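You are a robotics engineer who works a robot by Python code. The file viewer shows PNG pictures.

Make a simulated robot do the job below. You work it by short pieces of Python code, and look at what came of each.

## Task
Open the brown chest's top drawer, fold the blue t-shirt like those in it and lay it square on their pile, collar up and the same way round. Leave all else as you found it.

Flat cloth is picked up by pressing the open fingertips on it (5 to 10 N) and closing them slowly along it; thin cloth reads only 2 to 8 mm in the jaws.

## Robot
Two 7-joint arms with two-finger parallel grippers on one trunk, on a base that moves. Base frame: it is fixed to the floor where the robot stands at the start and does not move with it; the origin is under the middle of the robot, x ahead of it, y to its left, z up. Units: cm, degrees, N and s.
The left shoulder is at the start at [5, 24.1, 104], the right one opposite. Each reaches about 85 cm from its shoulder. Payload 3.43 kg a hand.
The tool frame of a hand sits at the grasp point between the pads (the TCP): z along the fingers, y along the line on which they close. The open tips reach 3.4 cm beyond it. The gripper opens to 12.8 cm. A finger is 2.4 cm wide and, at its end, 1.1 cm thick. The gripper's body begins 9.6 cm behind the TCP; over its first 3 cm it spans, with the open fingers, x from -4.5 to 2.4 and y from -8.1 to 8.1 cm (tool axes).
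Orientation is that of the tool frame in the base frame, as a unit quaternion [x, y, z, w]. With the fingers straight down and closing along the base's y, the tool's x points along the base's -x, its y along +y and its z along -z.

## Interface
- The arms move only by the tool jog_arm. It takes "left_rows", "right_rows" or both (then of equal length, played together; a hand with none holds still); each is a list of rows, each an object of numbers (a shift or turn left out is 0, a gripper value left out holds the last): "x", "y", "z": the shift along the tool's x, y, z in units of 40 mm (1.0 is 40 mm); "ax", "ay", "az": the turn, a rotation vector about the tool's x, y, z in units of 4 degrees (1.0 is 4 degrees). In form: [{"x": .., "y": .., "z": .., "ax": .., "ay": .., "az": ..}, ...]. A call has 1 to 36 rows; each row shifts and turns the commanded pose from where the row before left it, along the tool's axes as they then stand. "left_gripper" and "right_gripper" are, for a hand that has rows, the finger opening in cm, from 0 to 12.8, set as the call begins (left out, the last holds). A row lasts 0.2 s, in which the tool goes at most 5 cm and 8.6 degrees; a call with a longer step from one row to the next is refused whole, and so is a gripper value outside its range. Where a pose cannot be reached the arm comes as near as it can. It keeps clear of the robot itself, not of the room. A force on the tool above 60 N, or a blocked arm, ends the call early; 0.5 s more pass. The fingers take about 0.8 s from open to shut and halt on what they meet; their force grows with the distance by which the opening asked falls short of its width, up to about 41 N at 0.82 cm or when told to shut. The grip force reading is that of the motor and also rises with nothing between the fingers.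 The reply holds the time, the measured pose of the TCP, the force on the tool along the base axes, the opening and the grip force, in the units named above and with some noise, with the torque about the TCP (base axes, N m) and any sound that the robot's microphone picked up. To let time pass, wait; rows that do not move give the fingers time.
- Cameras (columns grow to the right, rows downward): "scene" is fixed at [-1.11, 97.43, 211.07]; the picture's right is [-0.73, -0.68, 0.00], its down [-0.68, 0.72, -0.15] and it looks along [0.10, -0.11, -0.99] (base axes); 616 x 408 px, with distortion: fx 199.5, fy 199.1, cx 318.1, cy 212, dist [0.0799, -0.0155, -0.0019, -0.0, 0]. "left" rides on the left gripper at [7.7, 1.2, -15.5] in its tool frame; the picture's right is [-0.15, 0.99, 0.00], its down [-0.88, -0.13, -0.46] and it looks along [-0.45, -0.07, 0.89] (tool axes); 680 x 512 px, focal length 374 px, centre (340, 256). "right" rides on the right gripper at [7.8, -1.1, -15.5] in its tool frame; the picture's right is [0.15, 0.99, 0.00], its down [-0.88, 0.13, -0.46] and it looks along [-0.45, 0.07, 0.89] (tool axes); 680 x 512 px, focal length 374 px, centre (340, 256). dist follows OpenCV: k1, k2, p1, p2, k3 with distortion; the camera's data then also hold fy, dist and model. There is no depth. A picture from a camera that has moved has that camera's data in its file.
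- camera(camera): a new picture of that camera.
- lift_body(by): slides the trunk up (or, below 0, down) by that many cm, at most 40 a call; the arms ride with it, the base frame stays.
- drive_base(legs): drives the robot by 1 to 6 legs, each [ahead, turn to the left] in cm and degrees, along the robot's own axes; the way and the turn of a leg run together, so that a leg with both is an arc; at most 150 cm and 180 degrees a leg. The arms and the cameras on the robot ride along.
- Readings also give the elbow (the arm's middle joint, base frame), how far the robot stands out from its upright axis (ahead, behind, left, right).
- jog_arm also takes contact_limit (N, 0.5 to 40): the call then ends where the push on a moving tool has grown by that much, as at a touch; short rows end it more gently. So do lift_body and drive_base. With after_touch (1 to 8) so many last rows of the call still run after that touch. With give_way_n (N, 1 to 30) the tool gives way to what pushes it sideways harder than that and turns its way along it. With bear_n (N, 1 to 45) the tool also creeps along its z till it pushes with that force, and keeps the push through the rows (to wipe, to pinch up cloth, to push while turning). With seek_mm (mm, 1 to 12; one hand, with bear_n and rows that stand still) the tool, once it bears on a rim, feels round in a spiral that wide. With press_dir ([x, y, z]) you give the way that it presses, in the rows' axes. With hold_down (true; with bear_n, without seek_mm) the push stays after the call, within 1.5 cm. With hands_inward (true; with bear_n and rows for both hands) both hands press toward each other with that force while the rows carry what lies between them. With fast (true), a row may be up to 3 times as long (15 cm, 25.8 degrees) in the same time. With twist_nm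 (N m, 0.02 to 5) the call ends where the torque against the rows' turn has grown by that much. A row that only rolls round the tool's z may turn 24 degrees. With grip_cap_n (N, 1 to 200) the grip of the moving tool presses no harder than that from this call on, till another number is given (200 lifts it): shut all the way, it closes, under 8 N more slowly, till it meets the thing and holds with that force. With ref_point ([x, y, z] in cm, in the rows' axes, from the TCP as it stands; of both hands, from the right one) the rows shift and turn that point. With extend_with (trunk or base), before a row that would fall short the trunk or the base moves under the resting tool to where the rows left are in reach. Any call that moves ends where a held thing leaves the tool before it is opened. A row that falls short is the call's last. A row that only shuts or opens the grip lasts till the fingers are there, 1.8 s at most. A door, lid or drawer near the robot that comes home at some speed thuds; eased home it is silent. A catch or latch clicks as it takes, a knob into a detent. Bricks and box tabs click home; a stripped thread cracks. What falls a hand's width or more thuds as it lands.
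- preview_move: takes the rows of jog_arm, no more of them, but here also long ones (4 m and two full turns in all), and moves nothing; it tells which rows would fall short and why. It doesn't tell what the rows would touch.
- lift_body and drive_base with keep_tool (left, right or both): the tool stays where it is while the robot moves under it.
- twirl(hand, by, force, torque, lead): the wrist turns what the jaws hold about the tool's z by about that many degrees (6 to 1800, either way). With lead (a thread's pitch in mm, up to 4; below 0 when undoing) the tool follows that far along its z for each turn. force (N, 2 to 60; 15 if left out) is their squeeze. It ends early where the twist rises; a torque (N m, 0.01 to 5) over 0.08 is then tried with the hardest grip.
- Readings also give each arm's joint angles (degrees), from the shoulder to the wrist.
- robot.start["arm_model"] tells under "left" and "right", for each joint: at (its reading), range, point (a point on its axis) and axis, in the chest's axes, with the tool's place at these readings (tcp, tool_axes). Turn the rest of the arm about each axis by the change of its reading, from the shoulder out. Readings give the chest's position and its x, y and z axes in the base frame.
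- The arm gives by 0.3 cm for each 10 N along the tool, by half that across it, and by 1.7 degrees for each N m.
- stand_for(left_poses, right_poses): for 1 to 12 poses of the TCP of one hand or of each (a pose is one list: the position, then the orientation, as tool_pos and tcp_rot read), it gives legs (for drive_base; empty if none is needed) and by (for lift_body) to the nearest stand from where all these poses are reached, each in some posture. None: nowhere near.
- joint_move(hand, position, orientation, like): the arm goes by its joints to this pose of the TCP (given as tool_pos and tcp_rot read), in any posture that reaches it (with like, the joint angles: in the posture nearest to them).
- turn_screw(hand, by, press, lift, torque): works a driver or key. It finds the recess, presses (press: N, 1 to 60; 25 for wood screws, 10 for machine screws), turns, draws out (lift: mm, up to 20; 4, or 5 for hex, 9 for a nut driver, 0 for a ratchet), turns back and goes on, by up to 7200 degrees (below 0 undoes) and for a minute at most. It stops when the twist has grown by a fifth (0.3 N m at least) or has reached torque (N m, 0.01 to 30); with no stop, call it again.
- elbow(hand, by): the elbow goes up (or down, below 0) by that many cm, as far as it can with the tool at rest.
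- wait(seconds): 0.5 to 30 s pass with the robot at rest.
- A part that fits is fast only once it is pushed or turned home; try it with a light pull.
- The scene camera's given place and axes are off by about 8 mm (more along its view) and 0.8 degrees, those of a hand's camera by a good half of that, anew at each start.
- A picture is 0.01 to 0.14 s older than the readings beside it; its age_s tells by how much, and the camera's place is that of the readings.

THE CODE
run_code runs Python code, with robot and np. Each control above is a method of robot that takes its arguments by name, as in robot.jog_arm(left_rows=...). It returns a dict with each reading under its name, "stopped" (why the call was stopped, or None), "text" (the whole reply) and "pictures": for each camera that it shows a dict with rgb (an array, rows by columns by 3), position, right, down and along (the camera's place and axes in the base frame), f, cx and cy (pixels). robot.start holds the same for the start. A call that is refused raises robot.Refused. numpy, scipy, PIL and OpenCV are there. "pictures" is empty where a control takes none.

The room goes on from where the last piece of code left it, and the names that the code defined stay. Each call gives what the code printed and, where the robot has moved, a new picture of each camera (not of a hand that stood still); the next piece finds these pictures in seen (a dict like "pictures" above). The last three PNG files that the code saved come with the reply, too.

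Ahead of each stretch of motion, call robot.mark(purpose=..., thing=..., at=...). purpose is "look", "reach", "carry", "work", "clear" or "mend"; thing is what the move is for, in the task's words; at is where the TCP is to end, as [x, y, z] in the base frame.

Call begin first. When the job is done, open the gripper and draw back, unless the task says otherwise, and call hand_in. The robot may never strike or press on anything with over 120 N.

Request:
begin()

```text
The code runs in /workdir/runs/start0.
time: 0.0
left_tool_pos: [39.08, 31.81, 95.73]
left_tcp_rot: [0.0, 1.0, 0.0, 0.0]
left_wrist_force: [0.0, 0.0, 0.0]
left_ft_torque: [0.0, 0.0, 0.0]
left_gripper_width: 12.79
left_finger_force: 0.0
left_joint angles: [-20.6, 128.7, 30.6, 110.3, 125.4, -82.1, 35.0]
left_elbow: [13.7, 47.7, 122.3]
right_tool_pos: [37.16, -3.51, 97.06]
right_tcp_rot: [0.002, 1.0, 0.001, 0.0]
right_wrist_force: [0.0, 0.0, 0.0]
right_ft_torque: [0.0, 0.0, 0.0]
right_gripper_width: 12.79
right_finger_force: 0.0
right_joint angles: [112.7, 19.9, -84.8, 101.6, -66.2, 97.8, -95.4]
right_elbow: [32.4, -32.8, 115.7]
trunk travel left (down, up): [-21.2, 19.0]
robot x, y, heading: [-0.16, -0.17, 0.2]
stands out: [44.0, 28.0, 55.0, 38.0]
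chest position: [0.0, 0.0, 104.03]
chest axes: [[1.0, 0.0, 0.0], [0.0, 1.0, 0.0], [0.0, 0.0, 1.0]]
at 0 s; pictures: scene, right, left
```

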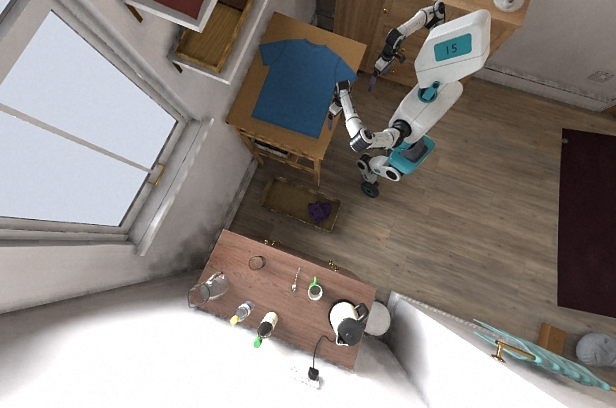

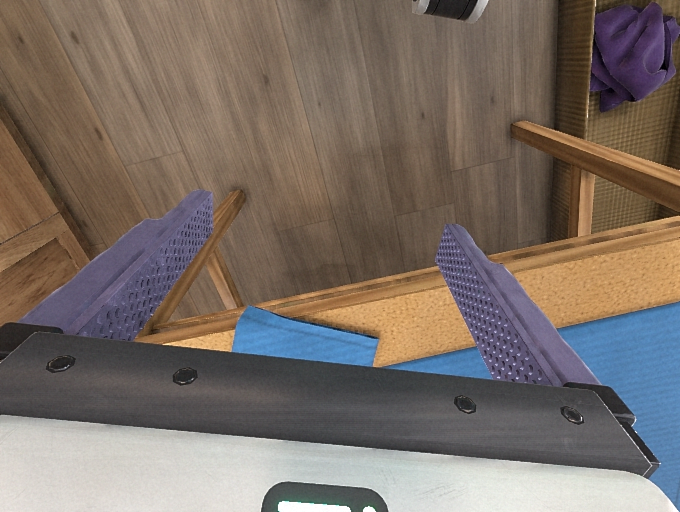

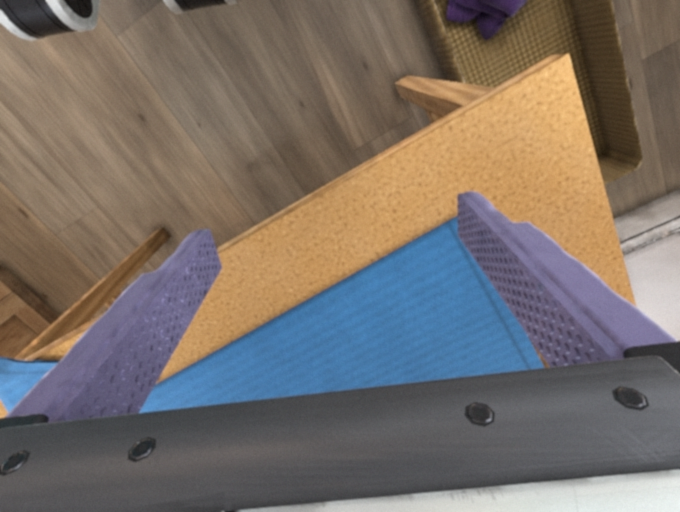

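```python
import numpy as np, cv2
from PIL import Image
s=robot.start
print(s.keys())
for k,v in s['pictures'].items():
    print(k,{a:(b if a!='rgb' else b.shape) for a,b in v.items()})
print(s['arm_model'])
sc=s['pictures']['scene']['rgb']
Image.fromarray(sc).resize((616*3,408*3),Image.LANCZOS).save('a.png')
Image.fromarray(sc[0:200,200:540]).resize((340*5,200*5),Image.LANCZOS).save('b.png')
```

```text
dict_keys(['stopped', 'text', 'time', 'left_tool_pos', 'left_tcp_rot', 'left_wrist_force', 'left_ft_torque', 'left_gripper_width', 'left_finger_force', 'left_joint angles', 'left_elbow', 'right_tool_pos', 'right_tcp_rot', 'right_wrist_force', 'right_ft_torque', 'right_gripper_width', 'right_finger_force', 'right_joint angles', 'right_elbow', 'trunk travel left (down, up)', 'robot x, y, heading', 'stands out', 'chest position', 'chest axes', 'pictures', 'arm_model'])
scene {'position': array([ -1.11,  97.43, 211.07]), 'right': array([-0.7302, -0.6832,  0.    ]), 'down': array([-0.6759,  0.7223, -0.1462]), 'along': array([ 0.0999, -0.1068, -0.9893]), 'f': 199.5, 'cx': 318.1, 'cy': 212.0, 'fy': 199.1, 'dist': array([ 0.0799, -0.0155, -0.0019, -0.    ,  0.    ]), 'model': 'radial', 'age_s': 0.096, 'rgb': (408, 616, 3)}
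right {'position': array([ 29.35,  -4.74, 112.67]), 'right': array([-0.1436,  0.9897,  0.0019]), 'down': array([0.8811, 0.127 , 0.4556]), 'along': array([ 0.4506,  0.0671, -0.8902]), 'f': 373.7, 'cx': 340.0, 'cy': 256.0, 'age_s': 0.033, 'rgb': (512, 680, 3)}
left {'position': array([ 31.3 ,  33.03, 111.33]), 'right': array([ 1.465e-01,  9.892e-01, -2.000e-04]), 'down': array([ 0.8812, -0.1305,  0.4542]), 'along': array([ 0.4493, -0.0666, -0.8909]), 'f': 373.7, 'cx': 340.0, 'cy': 256.0, 'age_s': 0.042, 'rgb': (512, 680, 3)}
{'left': {'at': [-20.61, 128.73, 30.63, 110.26, 125.43, -82.09, 35.03], 'range': [[-66.0, 170.0], [-23.0, 147.0], [-147.0, 147.0], [2.0, 144.0], [-164.0, 164.0], [-115.0, 115.0], [-172.0, 172.0]], 'point': [[5.0, 17.67, 0.0], [5.0, 24.11, 0.0], [7.05, 31.37, 5.45], [13.72, 47.66, 18.29], [22.57, 43.44, 18.12], [39.1, 31.83, 15.3], [39.1, 31.83, 9.8]], 'axis': [[0.0, -1.0, 0.0], [0.936, 0.0, -0.352], [-0.2202, -0.7801, -0.5856], [0.2406, 0.5384, -0.8076], [-0.8106, 0.5691, 0.1379], [-0.5745, -0.8185, 0.001], [0.0008, 0.0006, 1.0]], 'slides': [False, False, False, False, False, False, False], 'tcp': [39.08, 31.81, -8.3], 'tool_axes': [[-1.0, 0.0005, 0.0008], [0.0005, 1.0, -0.0006], [-0.0008, -0.0006, -1.0]]}, 'right': {'at': [112.75, 19.93, -84.75, 101.64, -66.22, 97.85, -95.44], 'range': [[-66.0, 170.0], [-23.0, 147.0], [-147.0, 147.0], [2.0, 144.0], [-164.0, 164.0], [-115.0, 115.0], [-172.0, 172.0]], 'point': [[5.0, -17.68, 0.0], [5.0, -24.12, 0.0], [13.06, -27.29, 3.38], [32.43, -32.81, 11.7], [35.17, -23.64, 13.82], [37.15, -3.53, 16.63], [37.15, -3.52, 11.13]], 'axis': [[0.0, -1.0, 0.0], [0.3867, 0.0, -0.9222], [0.867, -0.3409, 0.3635], [-0.4138, -0.086, 0.9063], [0.097, 0.9857, 0.1378], [-0.9952, 0.098, -0.0002], [0.0003, 0.0012, -1.0]], 'slides':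 [False, False, False, False, False, False, False], 'tcp': [37.16, -3.5, -6.97], 'tool_axes': [[-1.0, 0.0032, -0.0003], [0.0032, 1.0, 0.0012], [0.0003, 0.0012, -1.0]]}}
at 0 s; pictures: a.png, b.png
```

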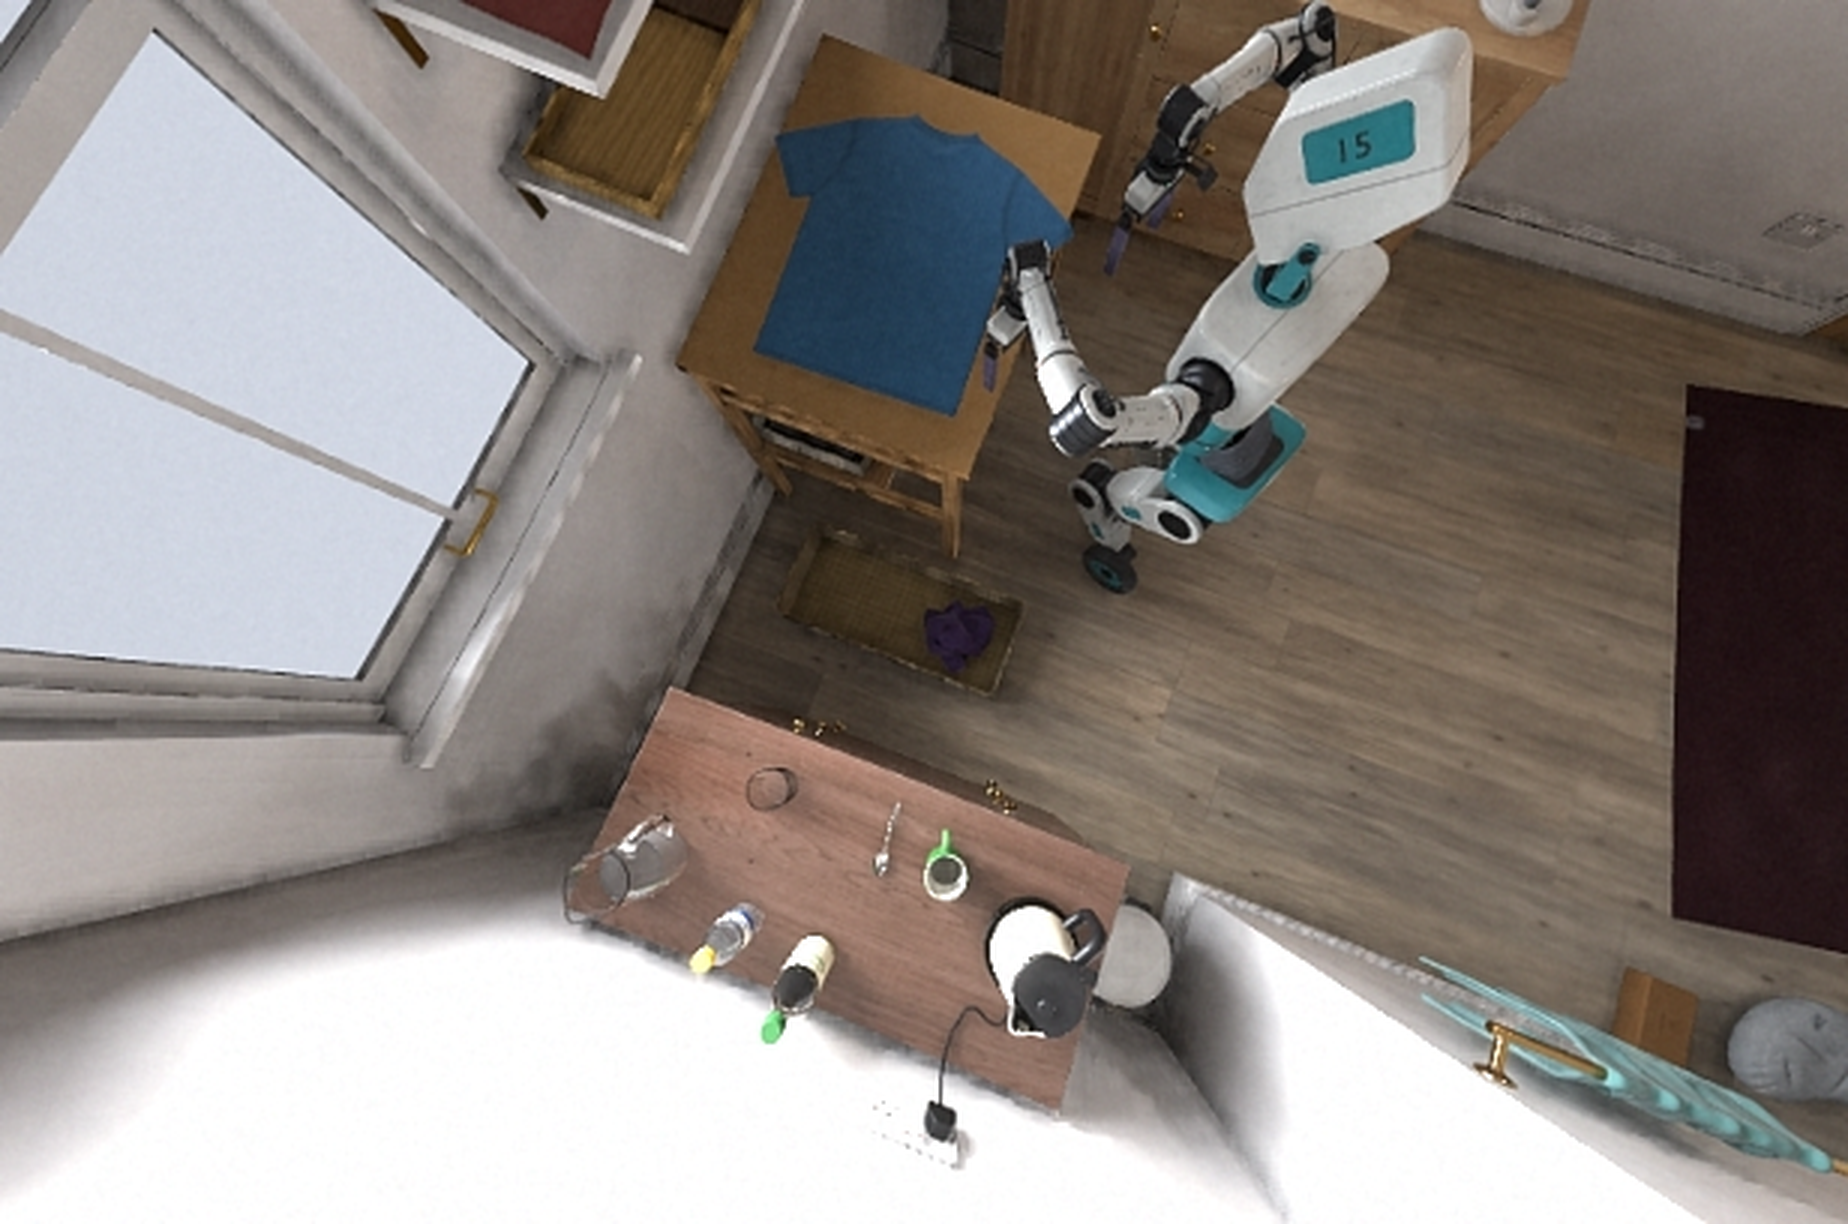

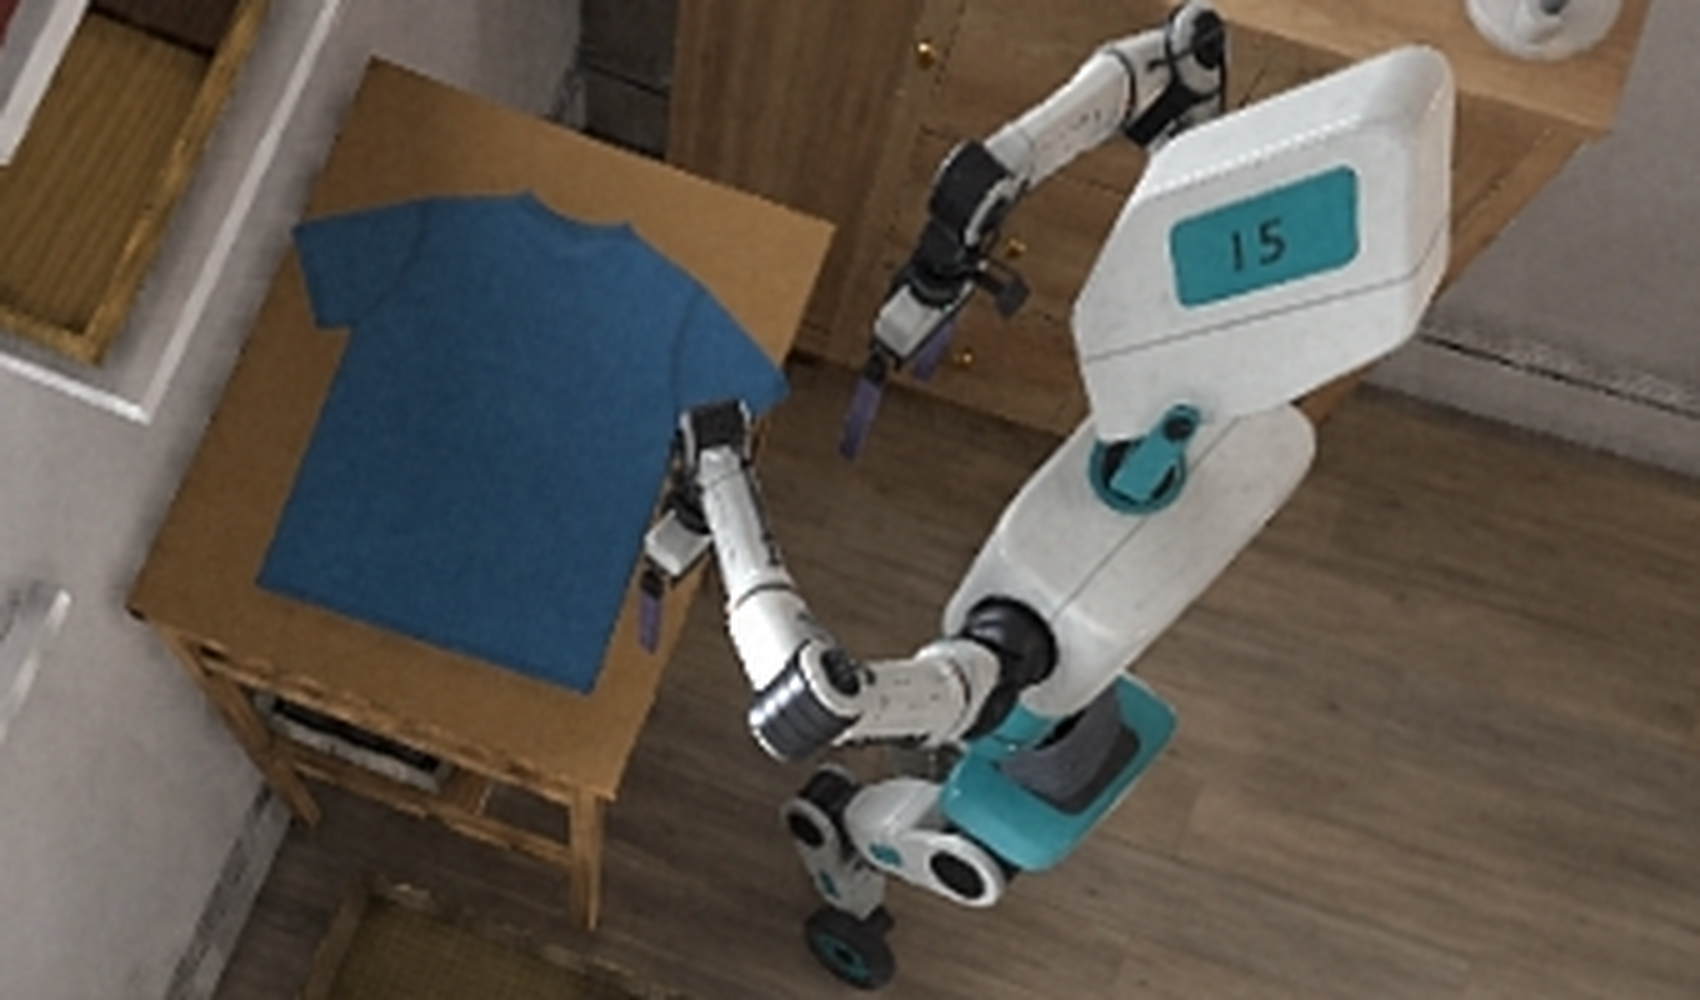

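```python
from scipy.spatial.transform import Rotation as Rot
def ray(p,u,v):
    if 'dist' in p and p['dist'] is not None:
        K=np.array([[p['f'],0,p['cx']],[0,p.get('fy',p['f']),p['cy']],[0,0,1.]])
        q=cv2.undistortPointsIter(np.array([[[u,v]]],float),K,np.array(p['dist'],float),None,None,(cv2.TERM_CRITERIA_COUNT|cv2.TERM_CRITERIA_EPS,100,1e-9))[0,0]
    else:
        q=[(u-p['cx'])/p['f'],(v-p['cy'])/p['f']]
    d=np.array(p['right'])*q[0]+np.array(p['down'])*q[1]+np.array(p['along'])
    return np.array(p['position'],float),d/np.linalg.norm(d)
def onz(p,u,v,z):
    o,d=ray(p,u,v); return o+d*(z-o[2])/d[2]
def onplane(p,u,v,p0,n):
    o,d=ray(p,u,v); return o+d*np.dot(np.array(p0)-o,n)/np.dot(d,n)
def proj(p,P):
    P=np.atleast_2d(np.array(P,float))-np.array(p['position'])
    c=np.stack([P@np.array(p['right']),P@np.array(p['down']),P@np.array(p['along'])],1)
    x=c[:,0]/c[:,2];y=c[:,1]/c[:,2]
    if 'dist' in p and p['dist'] is not None:
        k1,k2,p1,p2,k3=p['dist'];r2=x*x+y*y
        f=1+k1*r2+k2*r2**2+k3*r2**3
        x,y=x*f+2*p1*x*y+p2*(r2+2*x*x),y*f+p1*(r2+2*y*y)+2*p2*x*y
    return np.stack([x*p['f']+p['cx'],y*p.get('fy',p['f'])+p['cy']],1)
def tri(obs):
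    A=np.zeros((3,3));b=np.zeros(3);R=[]
    for p,u,v in obs:
        o,d=ray(p,u,v);M=np.eye(3)-np.outer(d,d);A+=M;b+=M@o;R.append((o,M))
    X=np.linalg.solve(A,b)
    return X,[round(float(np.linalg.norm(M@(X-o))),2) for o,M in R]
def crop(p,x0,y0,x1,y1,k,name,grid=True,gain=1.0):
    im=p['rgb'] if isinstance(p,dict) else p
    c=cv2.resize(im[y0:y1,x0:x1],None,fx=k,fy=k,interpolation=cv2.INTER_CUBIC)
    c=np.clip(c.astype(float)*gain,0,255).astype(np.uint8).copy()
    if grid:
        st=10 if k>=5 else (20 if k>=3 else 50)
        for x in range((x0//st+1)*st,x1,st):
            X=int((x-x0+.5)*k);cv2.line(c,(X,0),(X,8),(255,255,0),1);cv2.putText(c,str(x),(X-10,20),0,.38,(255,255,0),1)
        for y in range((y0//st+1)*st,y1,st):
            Y=int((y-y0+.5)*k);cv2.line(c,(0,Y),(8,Y),(255,255,0),1);cv2.putText(c,str(y),(10,Y+4),0,.38,(255,255,0),1)
    Image.fromarray(c).save(name)
def avgpic(cam,n=8):
    ps=[robot.camera(camera=cam)['pictures'][cam] for i in range(n)]
    p=dict(ps[-1]);p['rgb']=np.mean([q['rgb'].astype(float) for q in ps],0).round().astype(np.uint8);return p
S0=avgpic('scene');L0=s['pictures']['left'];R0=s['pictures']['right']
crop(S0,320,0,540,110,7,'a.png',gain=1.5)
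crop(S0,180,200,400,380,6,'b.png',gain=1.5)
crop(S0,210,0,380,200,7,'c.png',gain=1.3)
```

```text
at 0 s; pictures: a.png, b.png, c.png
```

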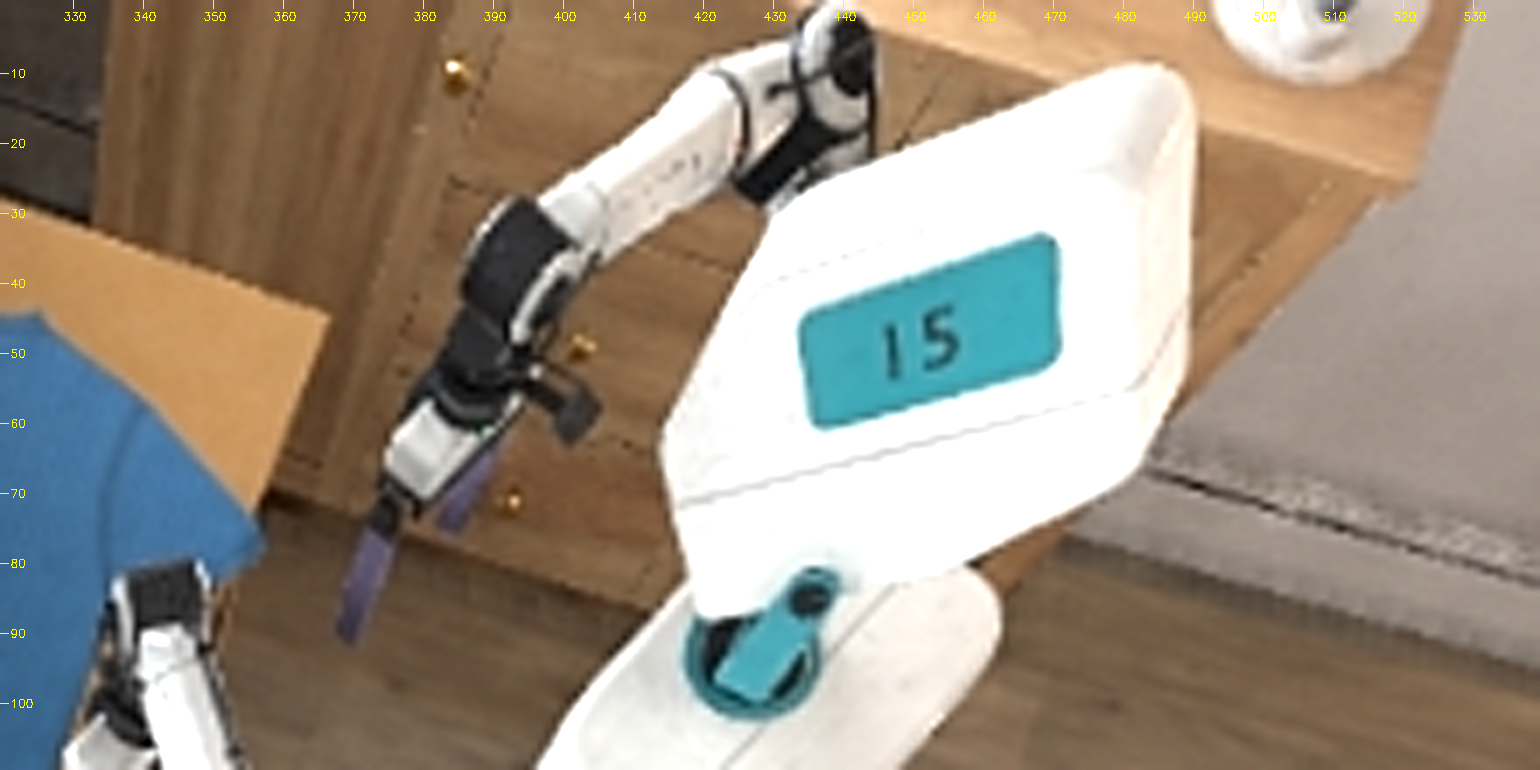

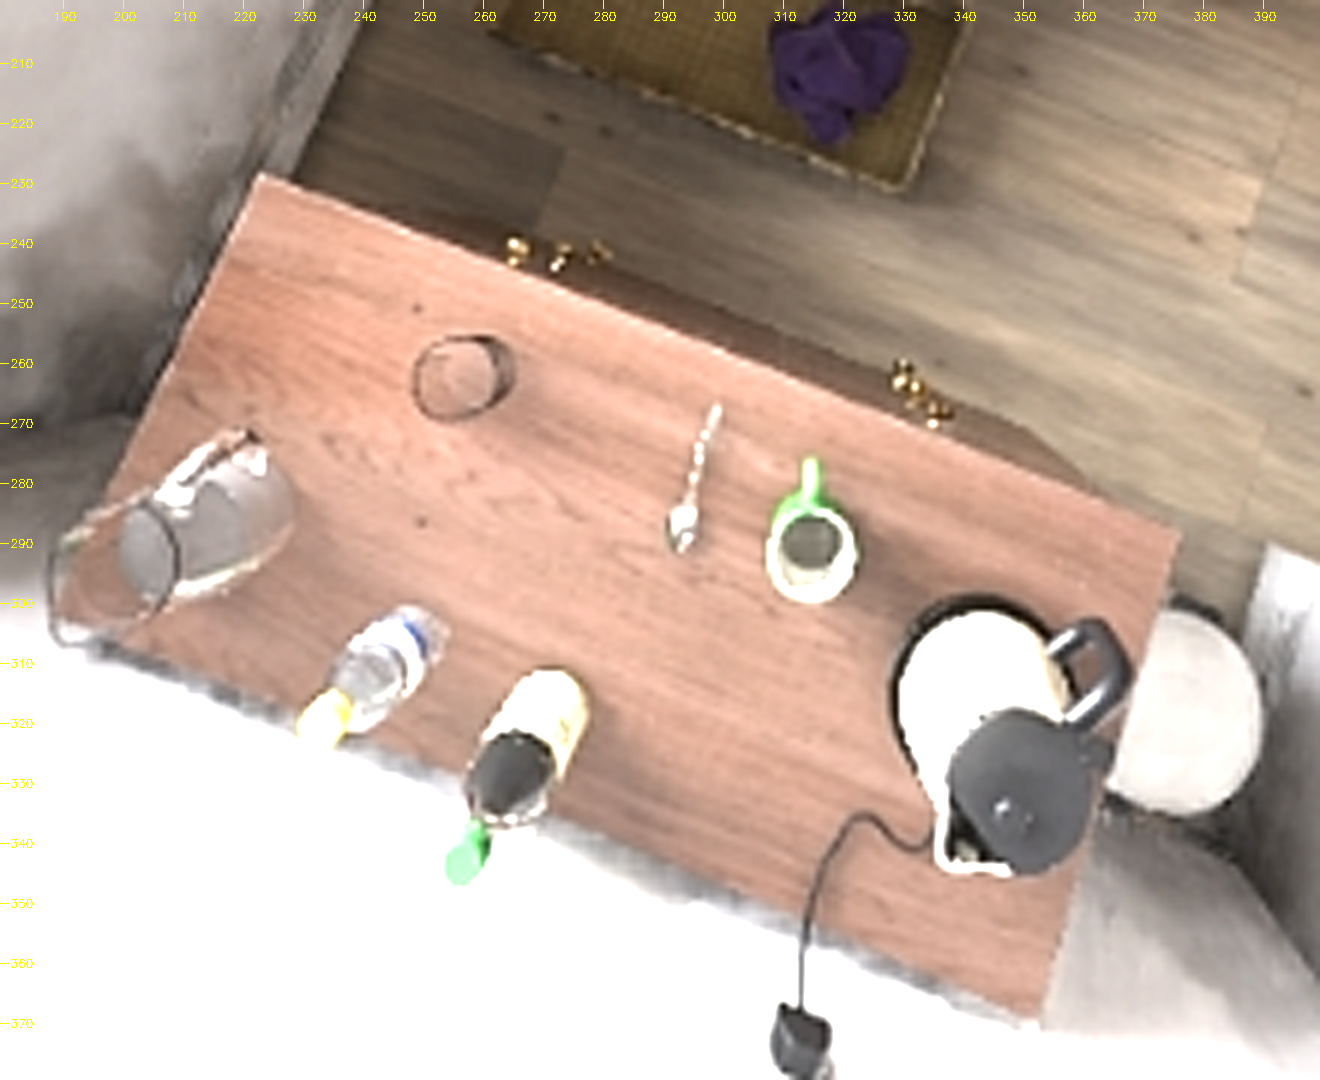

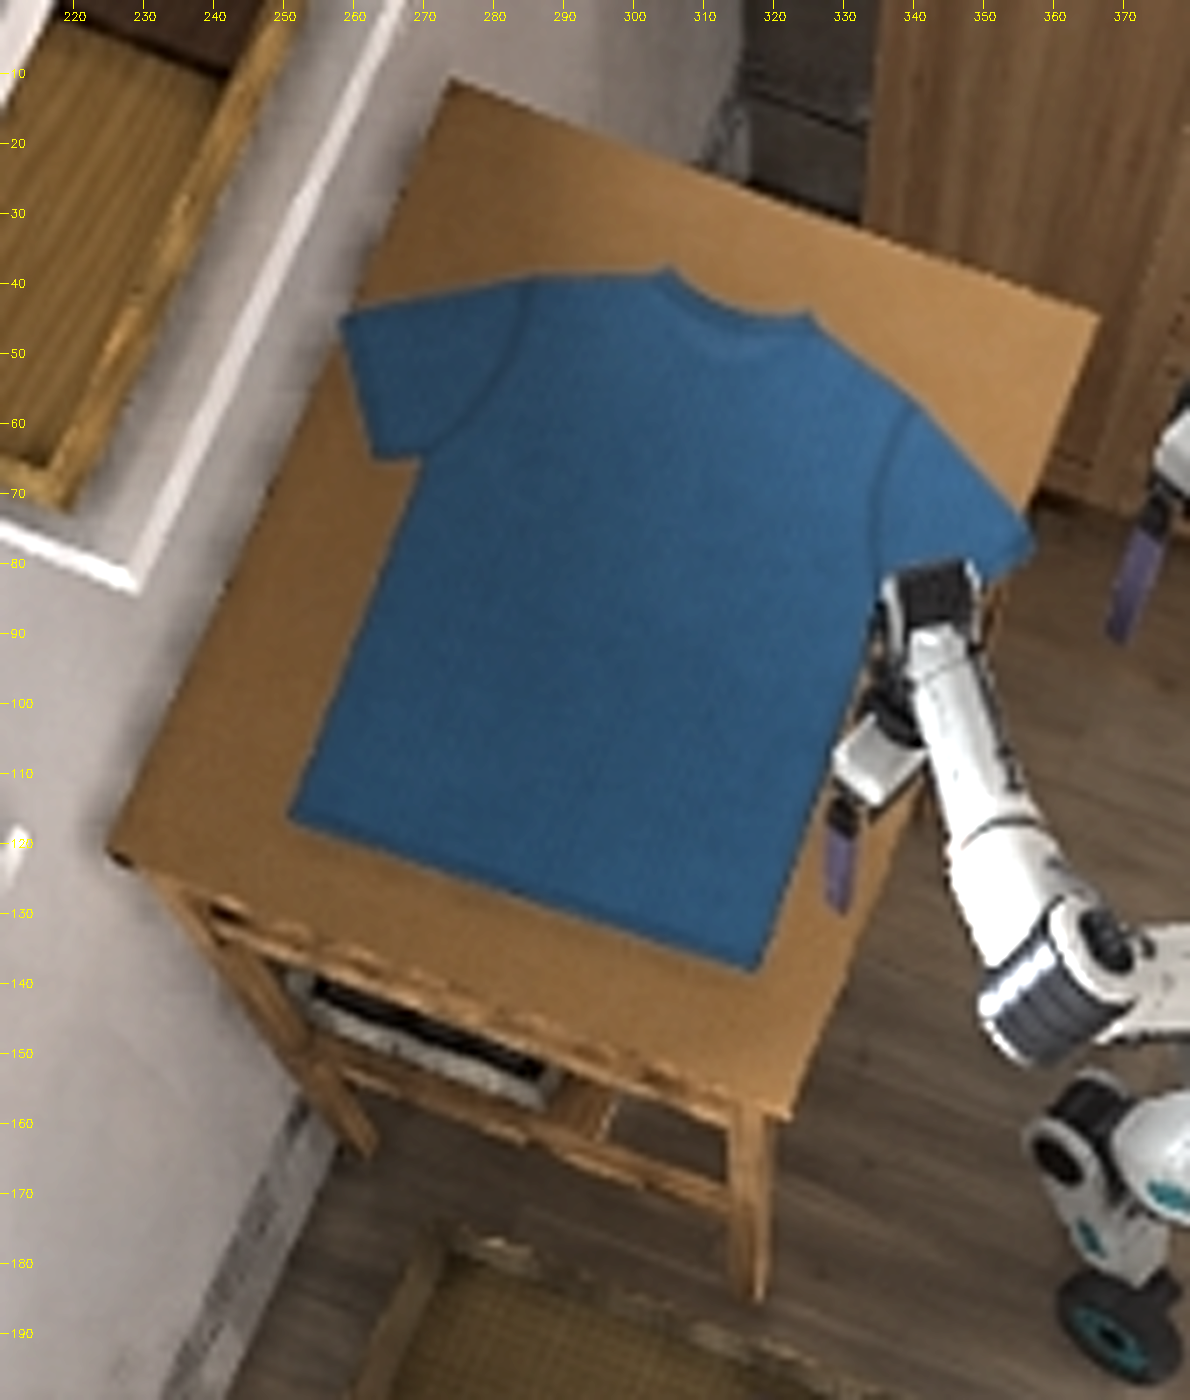

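```python
print(tri([(S0,322.5,158.5),(L0,569,54)]))
print('hem corner',tri([(S0,317.3,138),(L0,457,218)]))
print('sleeve',tri([(S0,357.3,77),(R0,247,306)]))
print('foot',tri([(S0,317.5,185.5),(L0,398,85),(R0,514,127)]))
for z in (72,75,78):
    print(z,[onz(S0,*q,z).round(1).tolist() for q in [(274,10.5),(366.5,44.5),(322.5,158.5),(224.5,120.5)]])
print('floor A',[onz(S0,*q,0).round(1).tolist() for q in [(358,70),(380,76),(412,87),(462,85),(472,77),(540,97)]])
for z in (70,80,90,100,110):
    print('topA',z,[onz(S0,*q,z).round(1).tolist() for q in [(521,26),(445,3),(528,3)]])
for z in (70,80,90):
    print('topB',z,[onz(S0,*q,z).round(1).tolist() for q in [(223,228),(376,289),(353,371)]])
print(onz(S0,350,271,0))
# rectified top view
def ortho(p,z,x0,x1,y0,y1,k,name=None,ang=0):
    xs=np.arange(x1,x0,-1/k);ys=np.arange(y1,y0,-1/k)
    X,Y=np.meshgrid(xs,ys,indexing='ij')
    c,s_=np.cos(np.radians(ang)),np.sin(np.radians(ang))
    P=np.stack([(c*X-s_*Y).ravel(),(s_*X+c*Y).ravel(),np.full(X.size,z)],1)
    uv=proj(p,P).astype(np.float32)
    dep=(P-np.array(p['position']))@np.array(p['along'])
    uv[dep<1]=-10
    im=cv2.remap(p['rgb'],uv[:,0].reshape(X.shape),uv[:,1].reshape(X.shape),cv2.INTER_CUBIC).copy()
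    st=10 if k>=6 else 20
    if name:
        im2=im.copy()
        for x in range(int(np.ceil(x0/st))*st,int(x1),st):
            r=int((x1-x)*k);cv2.line(im2,(0,r),(12,r),(255,255,0),1);cv2.putText(im2,str(x),(14,r+4),0,.4,(255,255,0),1)
            for y in range(int(np.ceil(y0/st))*st,int(y1),st):
                cv2.circle(im2,(int((y1-y)*k),r),1,(255,255,0),-1)
        for y in range(int(np.ceil(y0/st))*st,int(y1),st):
            c_=int((y1-y)*k);cv2.line(im2,(c_,0),(c_,12),(255,255,0),1);cv2.putText(im2,str(y),(c_-10,24),0,.4,(255,255,0),1)
        Image.fromarray(im2).save(name)
    return im
ortho(S0,0,-200,180,-200,200,3,'a.png');
```

```text
(array([34.79380622, 52.479084  , 76.12971285]), [1.61, 1.61])
hem corner (array([49.11003262, 43.42272667, 73.45286418]), [1.31, 1.31])
sleeve (array([ 61.49872995, -13.51083541,  70.09609113]), [0.99, 0.99])
foot (array([39.87133769, 50.76833407, -8.34912559]), [2.72, 2.05, 1.39])
72 [[144.8, -8.9, 72.0], [74.1, -36.8, 72.0], [37.6, 51.4, 72.0], [109.1, 79.8, 72.0]]
75 [[141.7, -6.6, 75.0], [72.4, -33.9, 75.0], [36.7, 52.4, 75.0], [106.8, 80.2, 75.0]]
78 [[138.5, -4.3, 78.0], [70.8, -31.0, 78.0], [35.9, 53.4, 78.0], [104.4, 80.5, 78.0]]
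floor A [[99.2, -76.7, 0.0], [75.8, -87.9, 0.0], [40.2, -101.5, 0.0], [0.9, -138.4, 0.0], [-1.1, -152.6, 0.0], [-68.7, -179.0, 0.0]]
topA 70 [[-1.7, -124.5, 70.0], [53.0, -103.8, 70.0], [6.2, -143.2, 70.0]]
topA 80 [[-1.7, -108.7, 80.0], [49.2, -89.5, 80.0], [5.7, -126.2, 80.0]]
topA 90 [[-1.7, -93.0, 90.0], [45.3, -75.2, 90.0], [5.2, -109.1, 90.0]]
topA 100 [[-1.6, -77.3, 100.0], [41.5, -61.0, 100.0], [4.7, -92.0, 100.0]]
topA 110 [[-1.6, -61.5, 110.0], [37.7, -46.7, 110.0], [4.2, -75.0, 110.0]]
topB 70 [[53.6, 135.6, 70.0], [-50.6, 93.8, 70.0], [-70.6, 140.1, 70.0]]
topB 80 [[49.8, 132.9, 80.0], [-47.1, 94.1, 80.0], [-65.6, 137.1, 80.0]]
topB 90 [[45.9, 130.2, 90.0], [-43.5, 94.3, 90.0], [-60.7, 134.1, 90.0]]
[-45.04757202  96.88978918   0.        ]
at 0 s; pictures: a.png
```

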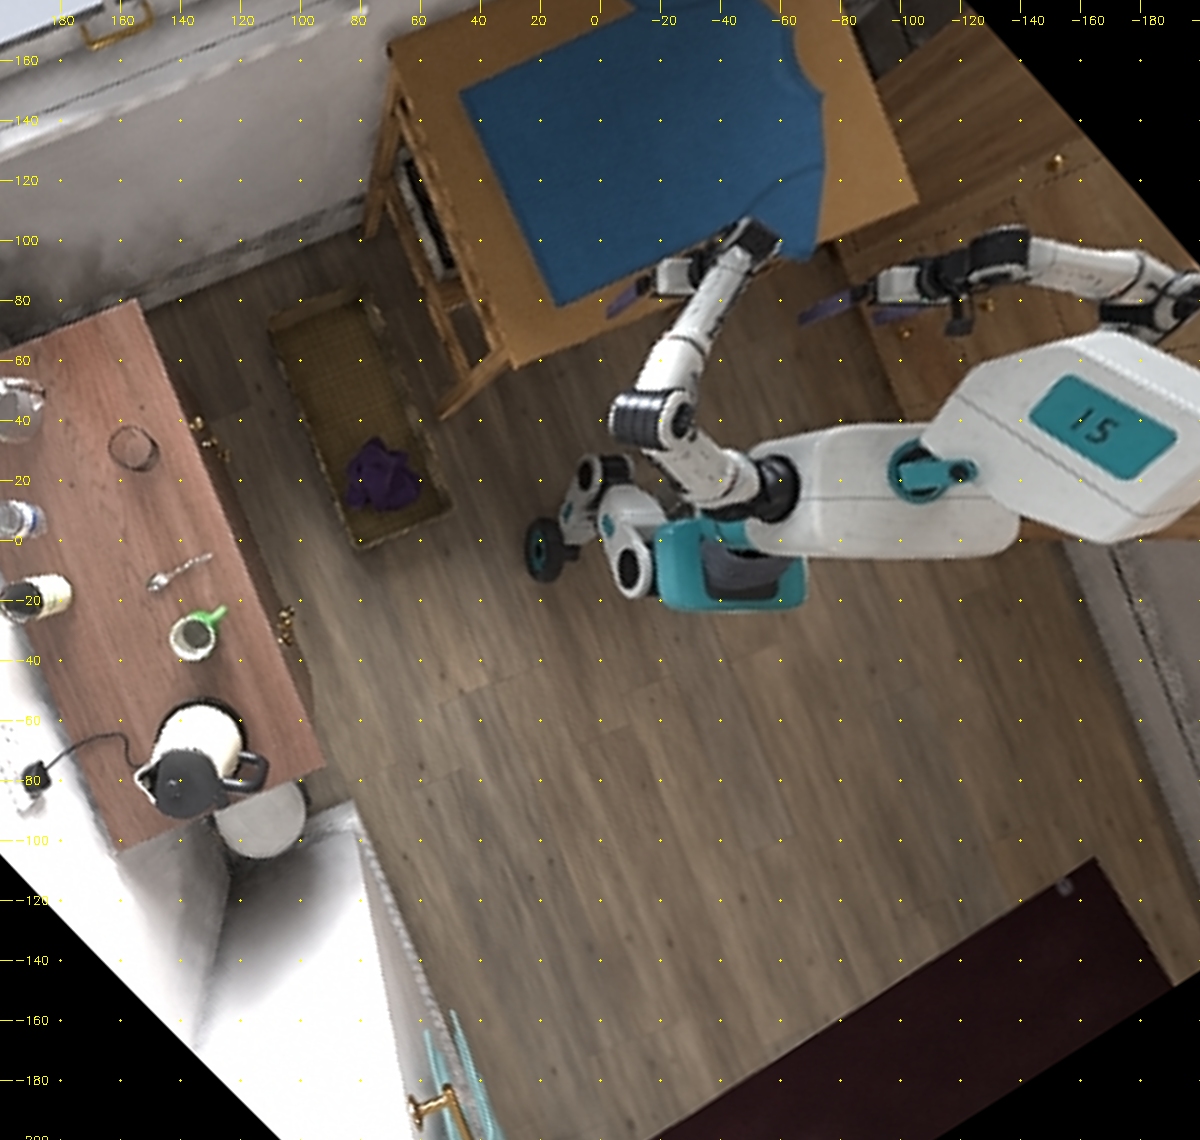

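```python
TH=np.radians(22.0)
U=np.array([np.cos(TH),np.sin(TH),0]);V=np.array([-np.sin(TH),np.cos(TH),0]);Z=np.array([0,0,1.])
def W(u,v,z): return U*u+V*v+Z*z
def RM(P): P=np.array(P,float); return np.array([P@U,P@V,P[2]])
def planeview(p,o,a,b,a0,a1,b0,b1,k,name,gain=1.0,st=10):
    # columns along a, rows along -b
    A,B=np.meshgrid(np.arange(a0,a1,np.sign(a1-a0)/k),np.arange(b1,b0,np.sign(b0-b1)/k))
    P=np.array(o)+A.reshape(-1,1)*np.array(a)+B.reshape(-1,1)*np.array(b)
    uv=proj(p,P).astype(np.float32)
    D=(P-np.array(p['position']));dep=D@np.array(p['along'])/np.linalg.norm(D,axis=1)
    uv[dep<0.4]=-10
    im=cv2.remap(p['rgb'],uv[:,0].reshape(A.shape),uv[:,1].reshape(A.shape),cv2.INTER_CUBIC)
    im=np.clip(im.astype(float)*gain,0,255).astype(np.uint8).copy()
    raw=im.copy()
    for x in range(int(np.ceil(min(a0,a1)/st))*st,int(max(a0,a1))+1,st):
        c=int(abs(x-a0)*k);cv2.line(im,(c,0),(c,10),(255,255,0),1);cv2.putText(im,str(x),(c-10,22),0,.4,(255,255,0),1)
        for y in range(int(np.ceil(min(b0,b1)/st))*st,int(max(b0,b1))+1,st):
            cv2.circle(im,(c,int(abs(b1-y)*k)),1,(255,255,0),-1)
    for y in range(int(np.ceil(min(b0,b1)/st))*st,int(max(b0,b1))+1,st):
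        r=int(abs(b1-y)*k);cv2.line(im,(0,r),(10,r),(255,255,0),1);cv2.putText(im,str(y),(12,r+4),0,.4,(255,255,0),1)
    if name: Image.fromarray(im).save(name)
    return raw
planeview(S0,W(0,-108,0),U,Z,110,-80,-10,120,7,'a.png',1.5);
planeview(S0,W(0,0,75),-V,U,-150,120,-60,150,5,'b.png',1.3);
for q in [(223,228),(376,289),(353,371)]: print(RM(onz(S0,*q,80)))
print(RM(S0['position']))
```

```text
[ 95.92098217 104.57677174  80.        ]
[ -8.38394805 104.85713403  80.        ]
[ -9.49363789 151.7091906   80.        ]
[ 35.46874632  90.75133627 211.07      ]
at 0 s; pictures: a.png, b.png
```

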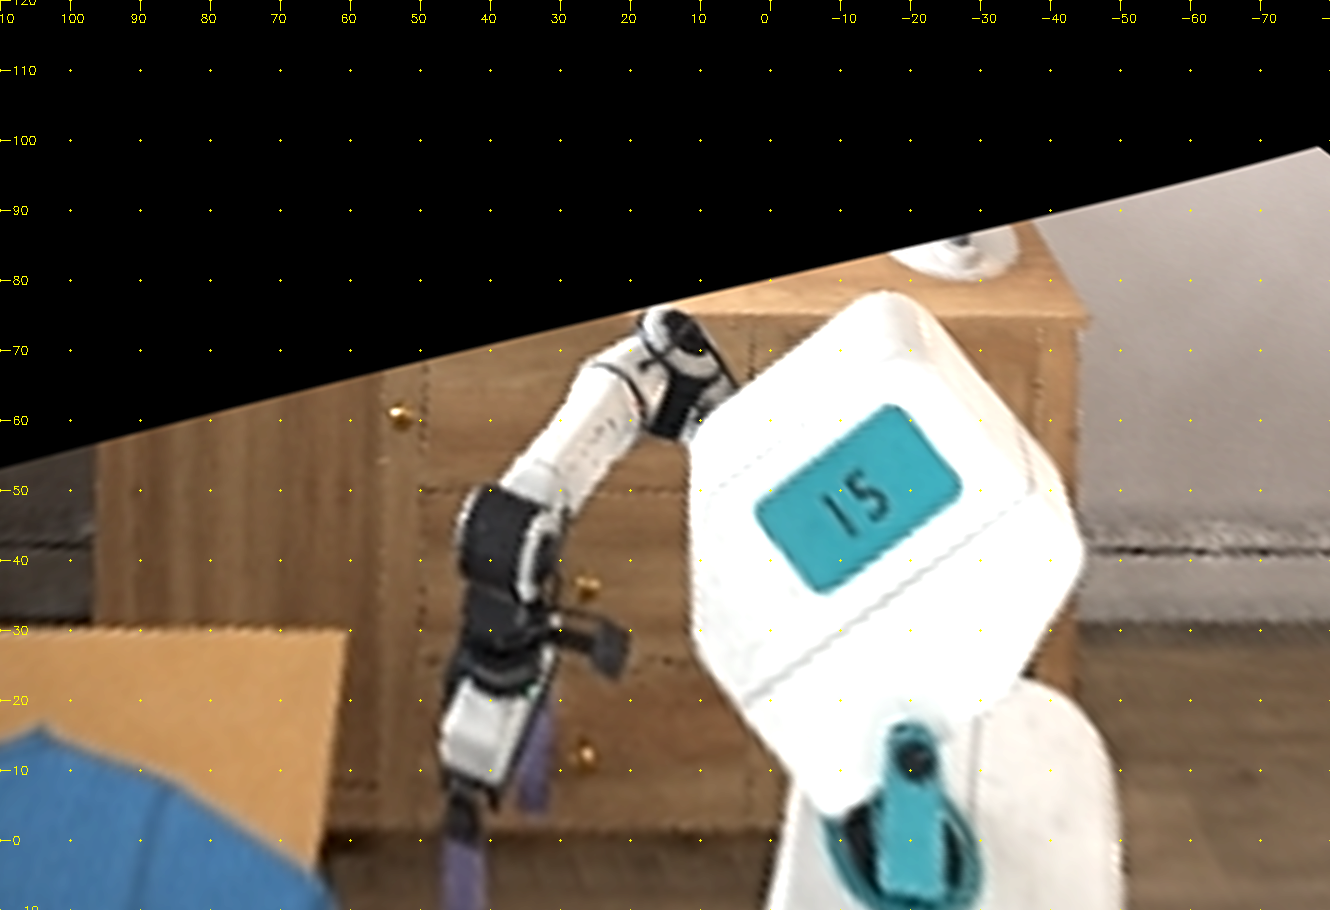

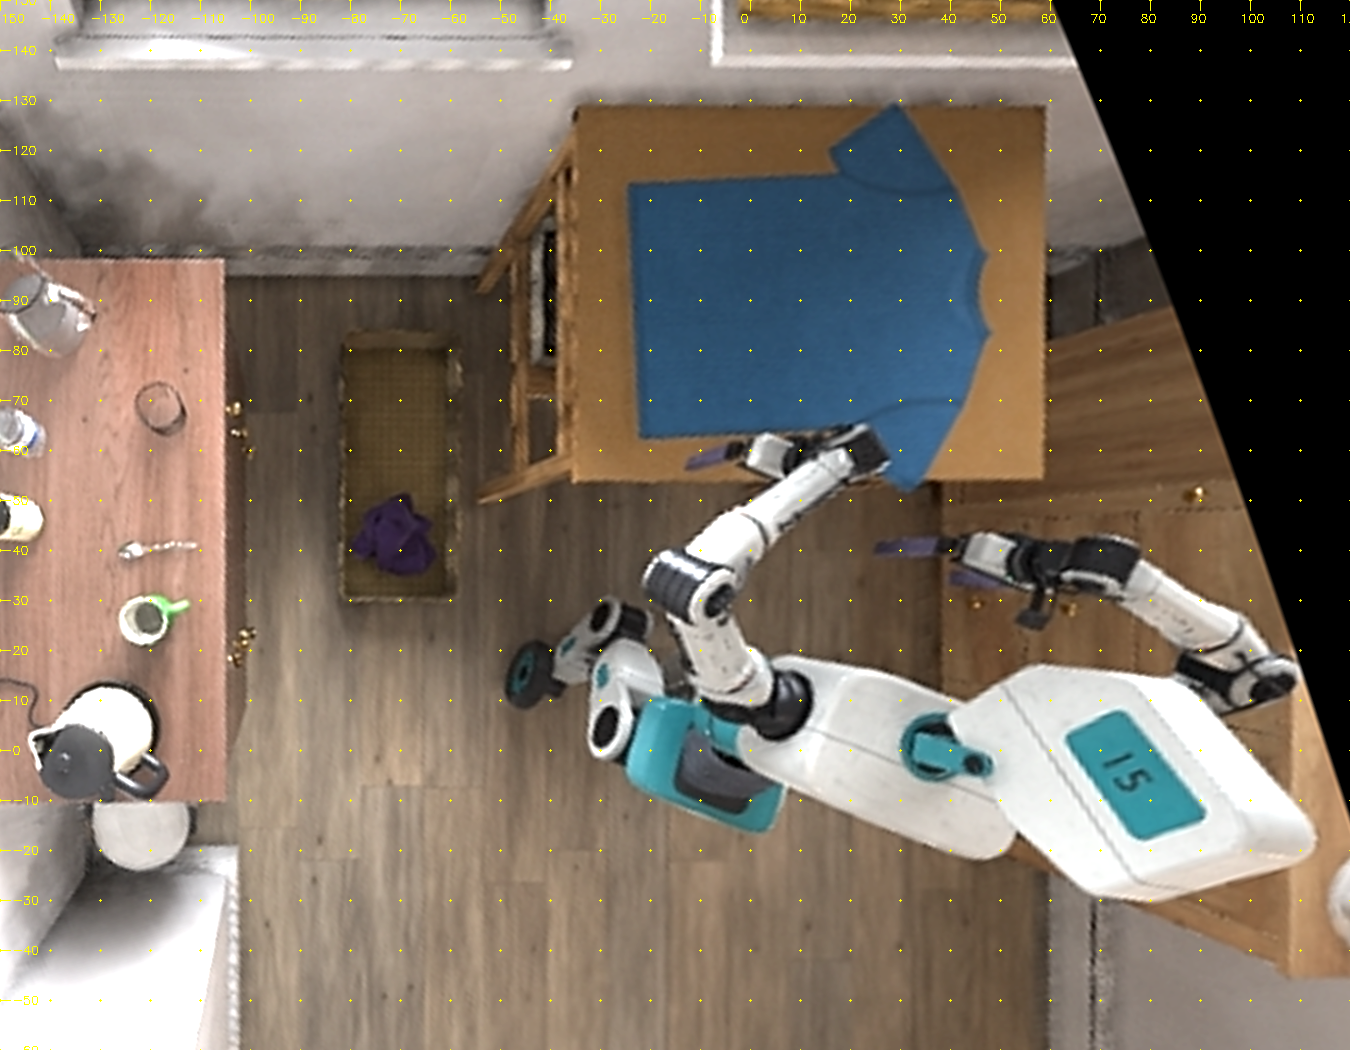

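```python
crop(S0,245,140,395,285,8,'a.png',gain=1.5)
for z in (0,10,20):
    print(z,[RM(onz(S0,*q,z)).round(1).tolist() for q in [(274,176),(341,201),(330,232),(259,203)]])
    print('  L',[RM(onz(L0,*q,z)).round(1).tolist() for q in [(415,2),(455,78),(640,163),(610,2)]])
    print('  R',[RM(onz(R0,*q,z)).round(1).tolist() for q in [(592,2),(585,120),(560,2),(556,120)]])
for v in (101,102,103):
    print(v,[RM(onplane(S0,*q,W(0,v,0),V)).round(1).tolist() for q in [(265.5,241),(273,242),(279,241.5),(335.5,268.5),(332,264),(330,261.5)]])
print(RM(onz(L0,398,85,0)),RM(onz(R0,514,127,0)),RM(onz(S0,317.5,185.5,0)))
print(RM(onz(L0,163,231,0)),RM(onz(R0,240,192,0)))
```

```text
0 [[105.9, 41.9, 0.0], [28.0, 41.6, 0.0], [27.3, 77.0, 0.0], [109.1, 75.3, -0.0]]
  L [[38.7, 42.1, 0.0], [59.7, 44.1, 0.0], [108.7, 82.6, 0.0], [63.2, 83.8, 0.0]]
  R [[26.9, 49.7, 0.0], [55.8, 49.5, 0.0], [25.0, 41.9, 0.0], [53.8, 41.4, 0.0]]
10 [[102.6, 44.2, 10.0], [28.4, 43.9, 10.0], [27.7, 77.7, 10.0], [105.6, 76.1, 10.0]]
  L [[39.0, 40.0, 10.0], [58.0, 41.8, 10.0], [102.7, 76.9, 10.0], [61.3, 78.0, 10.0]]
  R [[26.8, 44.0, 10.0], [53.1, 43.7, 10.0], [25.0, 36.8, 10.0], [51.3, 36.4, 10.0]]
20 [[99.2, 46.5, 20.0], [28.7, 46.2, 20.0], [28.1, 78.3, 20.0], [102.1, 76.8, 20.0]]
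  L [[39.2, 37.9, 20.0], [56.4, 39.5, 20.0], [96.6, 71.1, 20.0], [59.3, 72.2, 20.0]]
  R [[26.6, 38.2, 20.0], [50.4, 38.0, 20.0], [25.1, 31.7, 20.0], [48.8, 31.4, 20.0]]
101 [[62.9, 101.0, 98.0], [61.3, 101.0, 86.2], [62.1, 101.0, 63.2], [21.3, 101.0, 97.4], [21.8, 101.0, 77.2], [22.3, 101.0, 62.6]]
102 [[65.6, 102.0, 86.9], [63.8, 102.0, 74.0], [64.7, 102.0, 48.8], [19.9, 102.0, 86.3], [20.5, 102.0, 64.1], [21.0, 102.0, 48.1]]
103 [[68.3, 103.0, 75.9], [66.3, 103.0, 61.8], [67.3, 103.0, 34.4], [18.5, 103.0, 75.2], [19.2, 103.0, 51.0], [19.7, 103.0, 33.6]]
[53.42470163 30.06423069  0.        ] [52.90303238 29.7195432   0.        ] [57.82162278 34.61773742  0.        ]
[ 5.35276300e+01 -5.46160878e+01  1.42108547e-14] [ 52.33725084 -53.7905714    0.        ]
at 0 s; pictures: a.png
```

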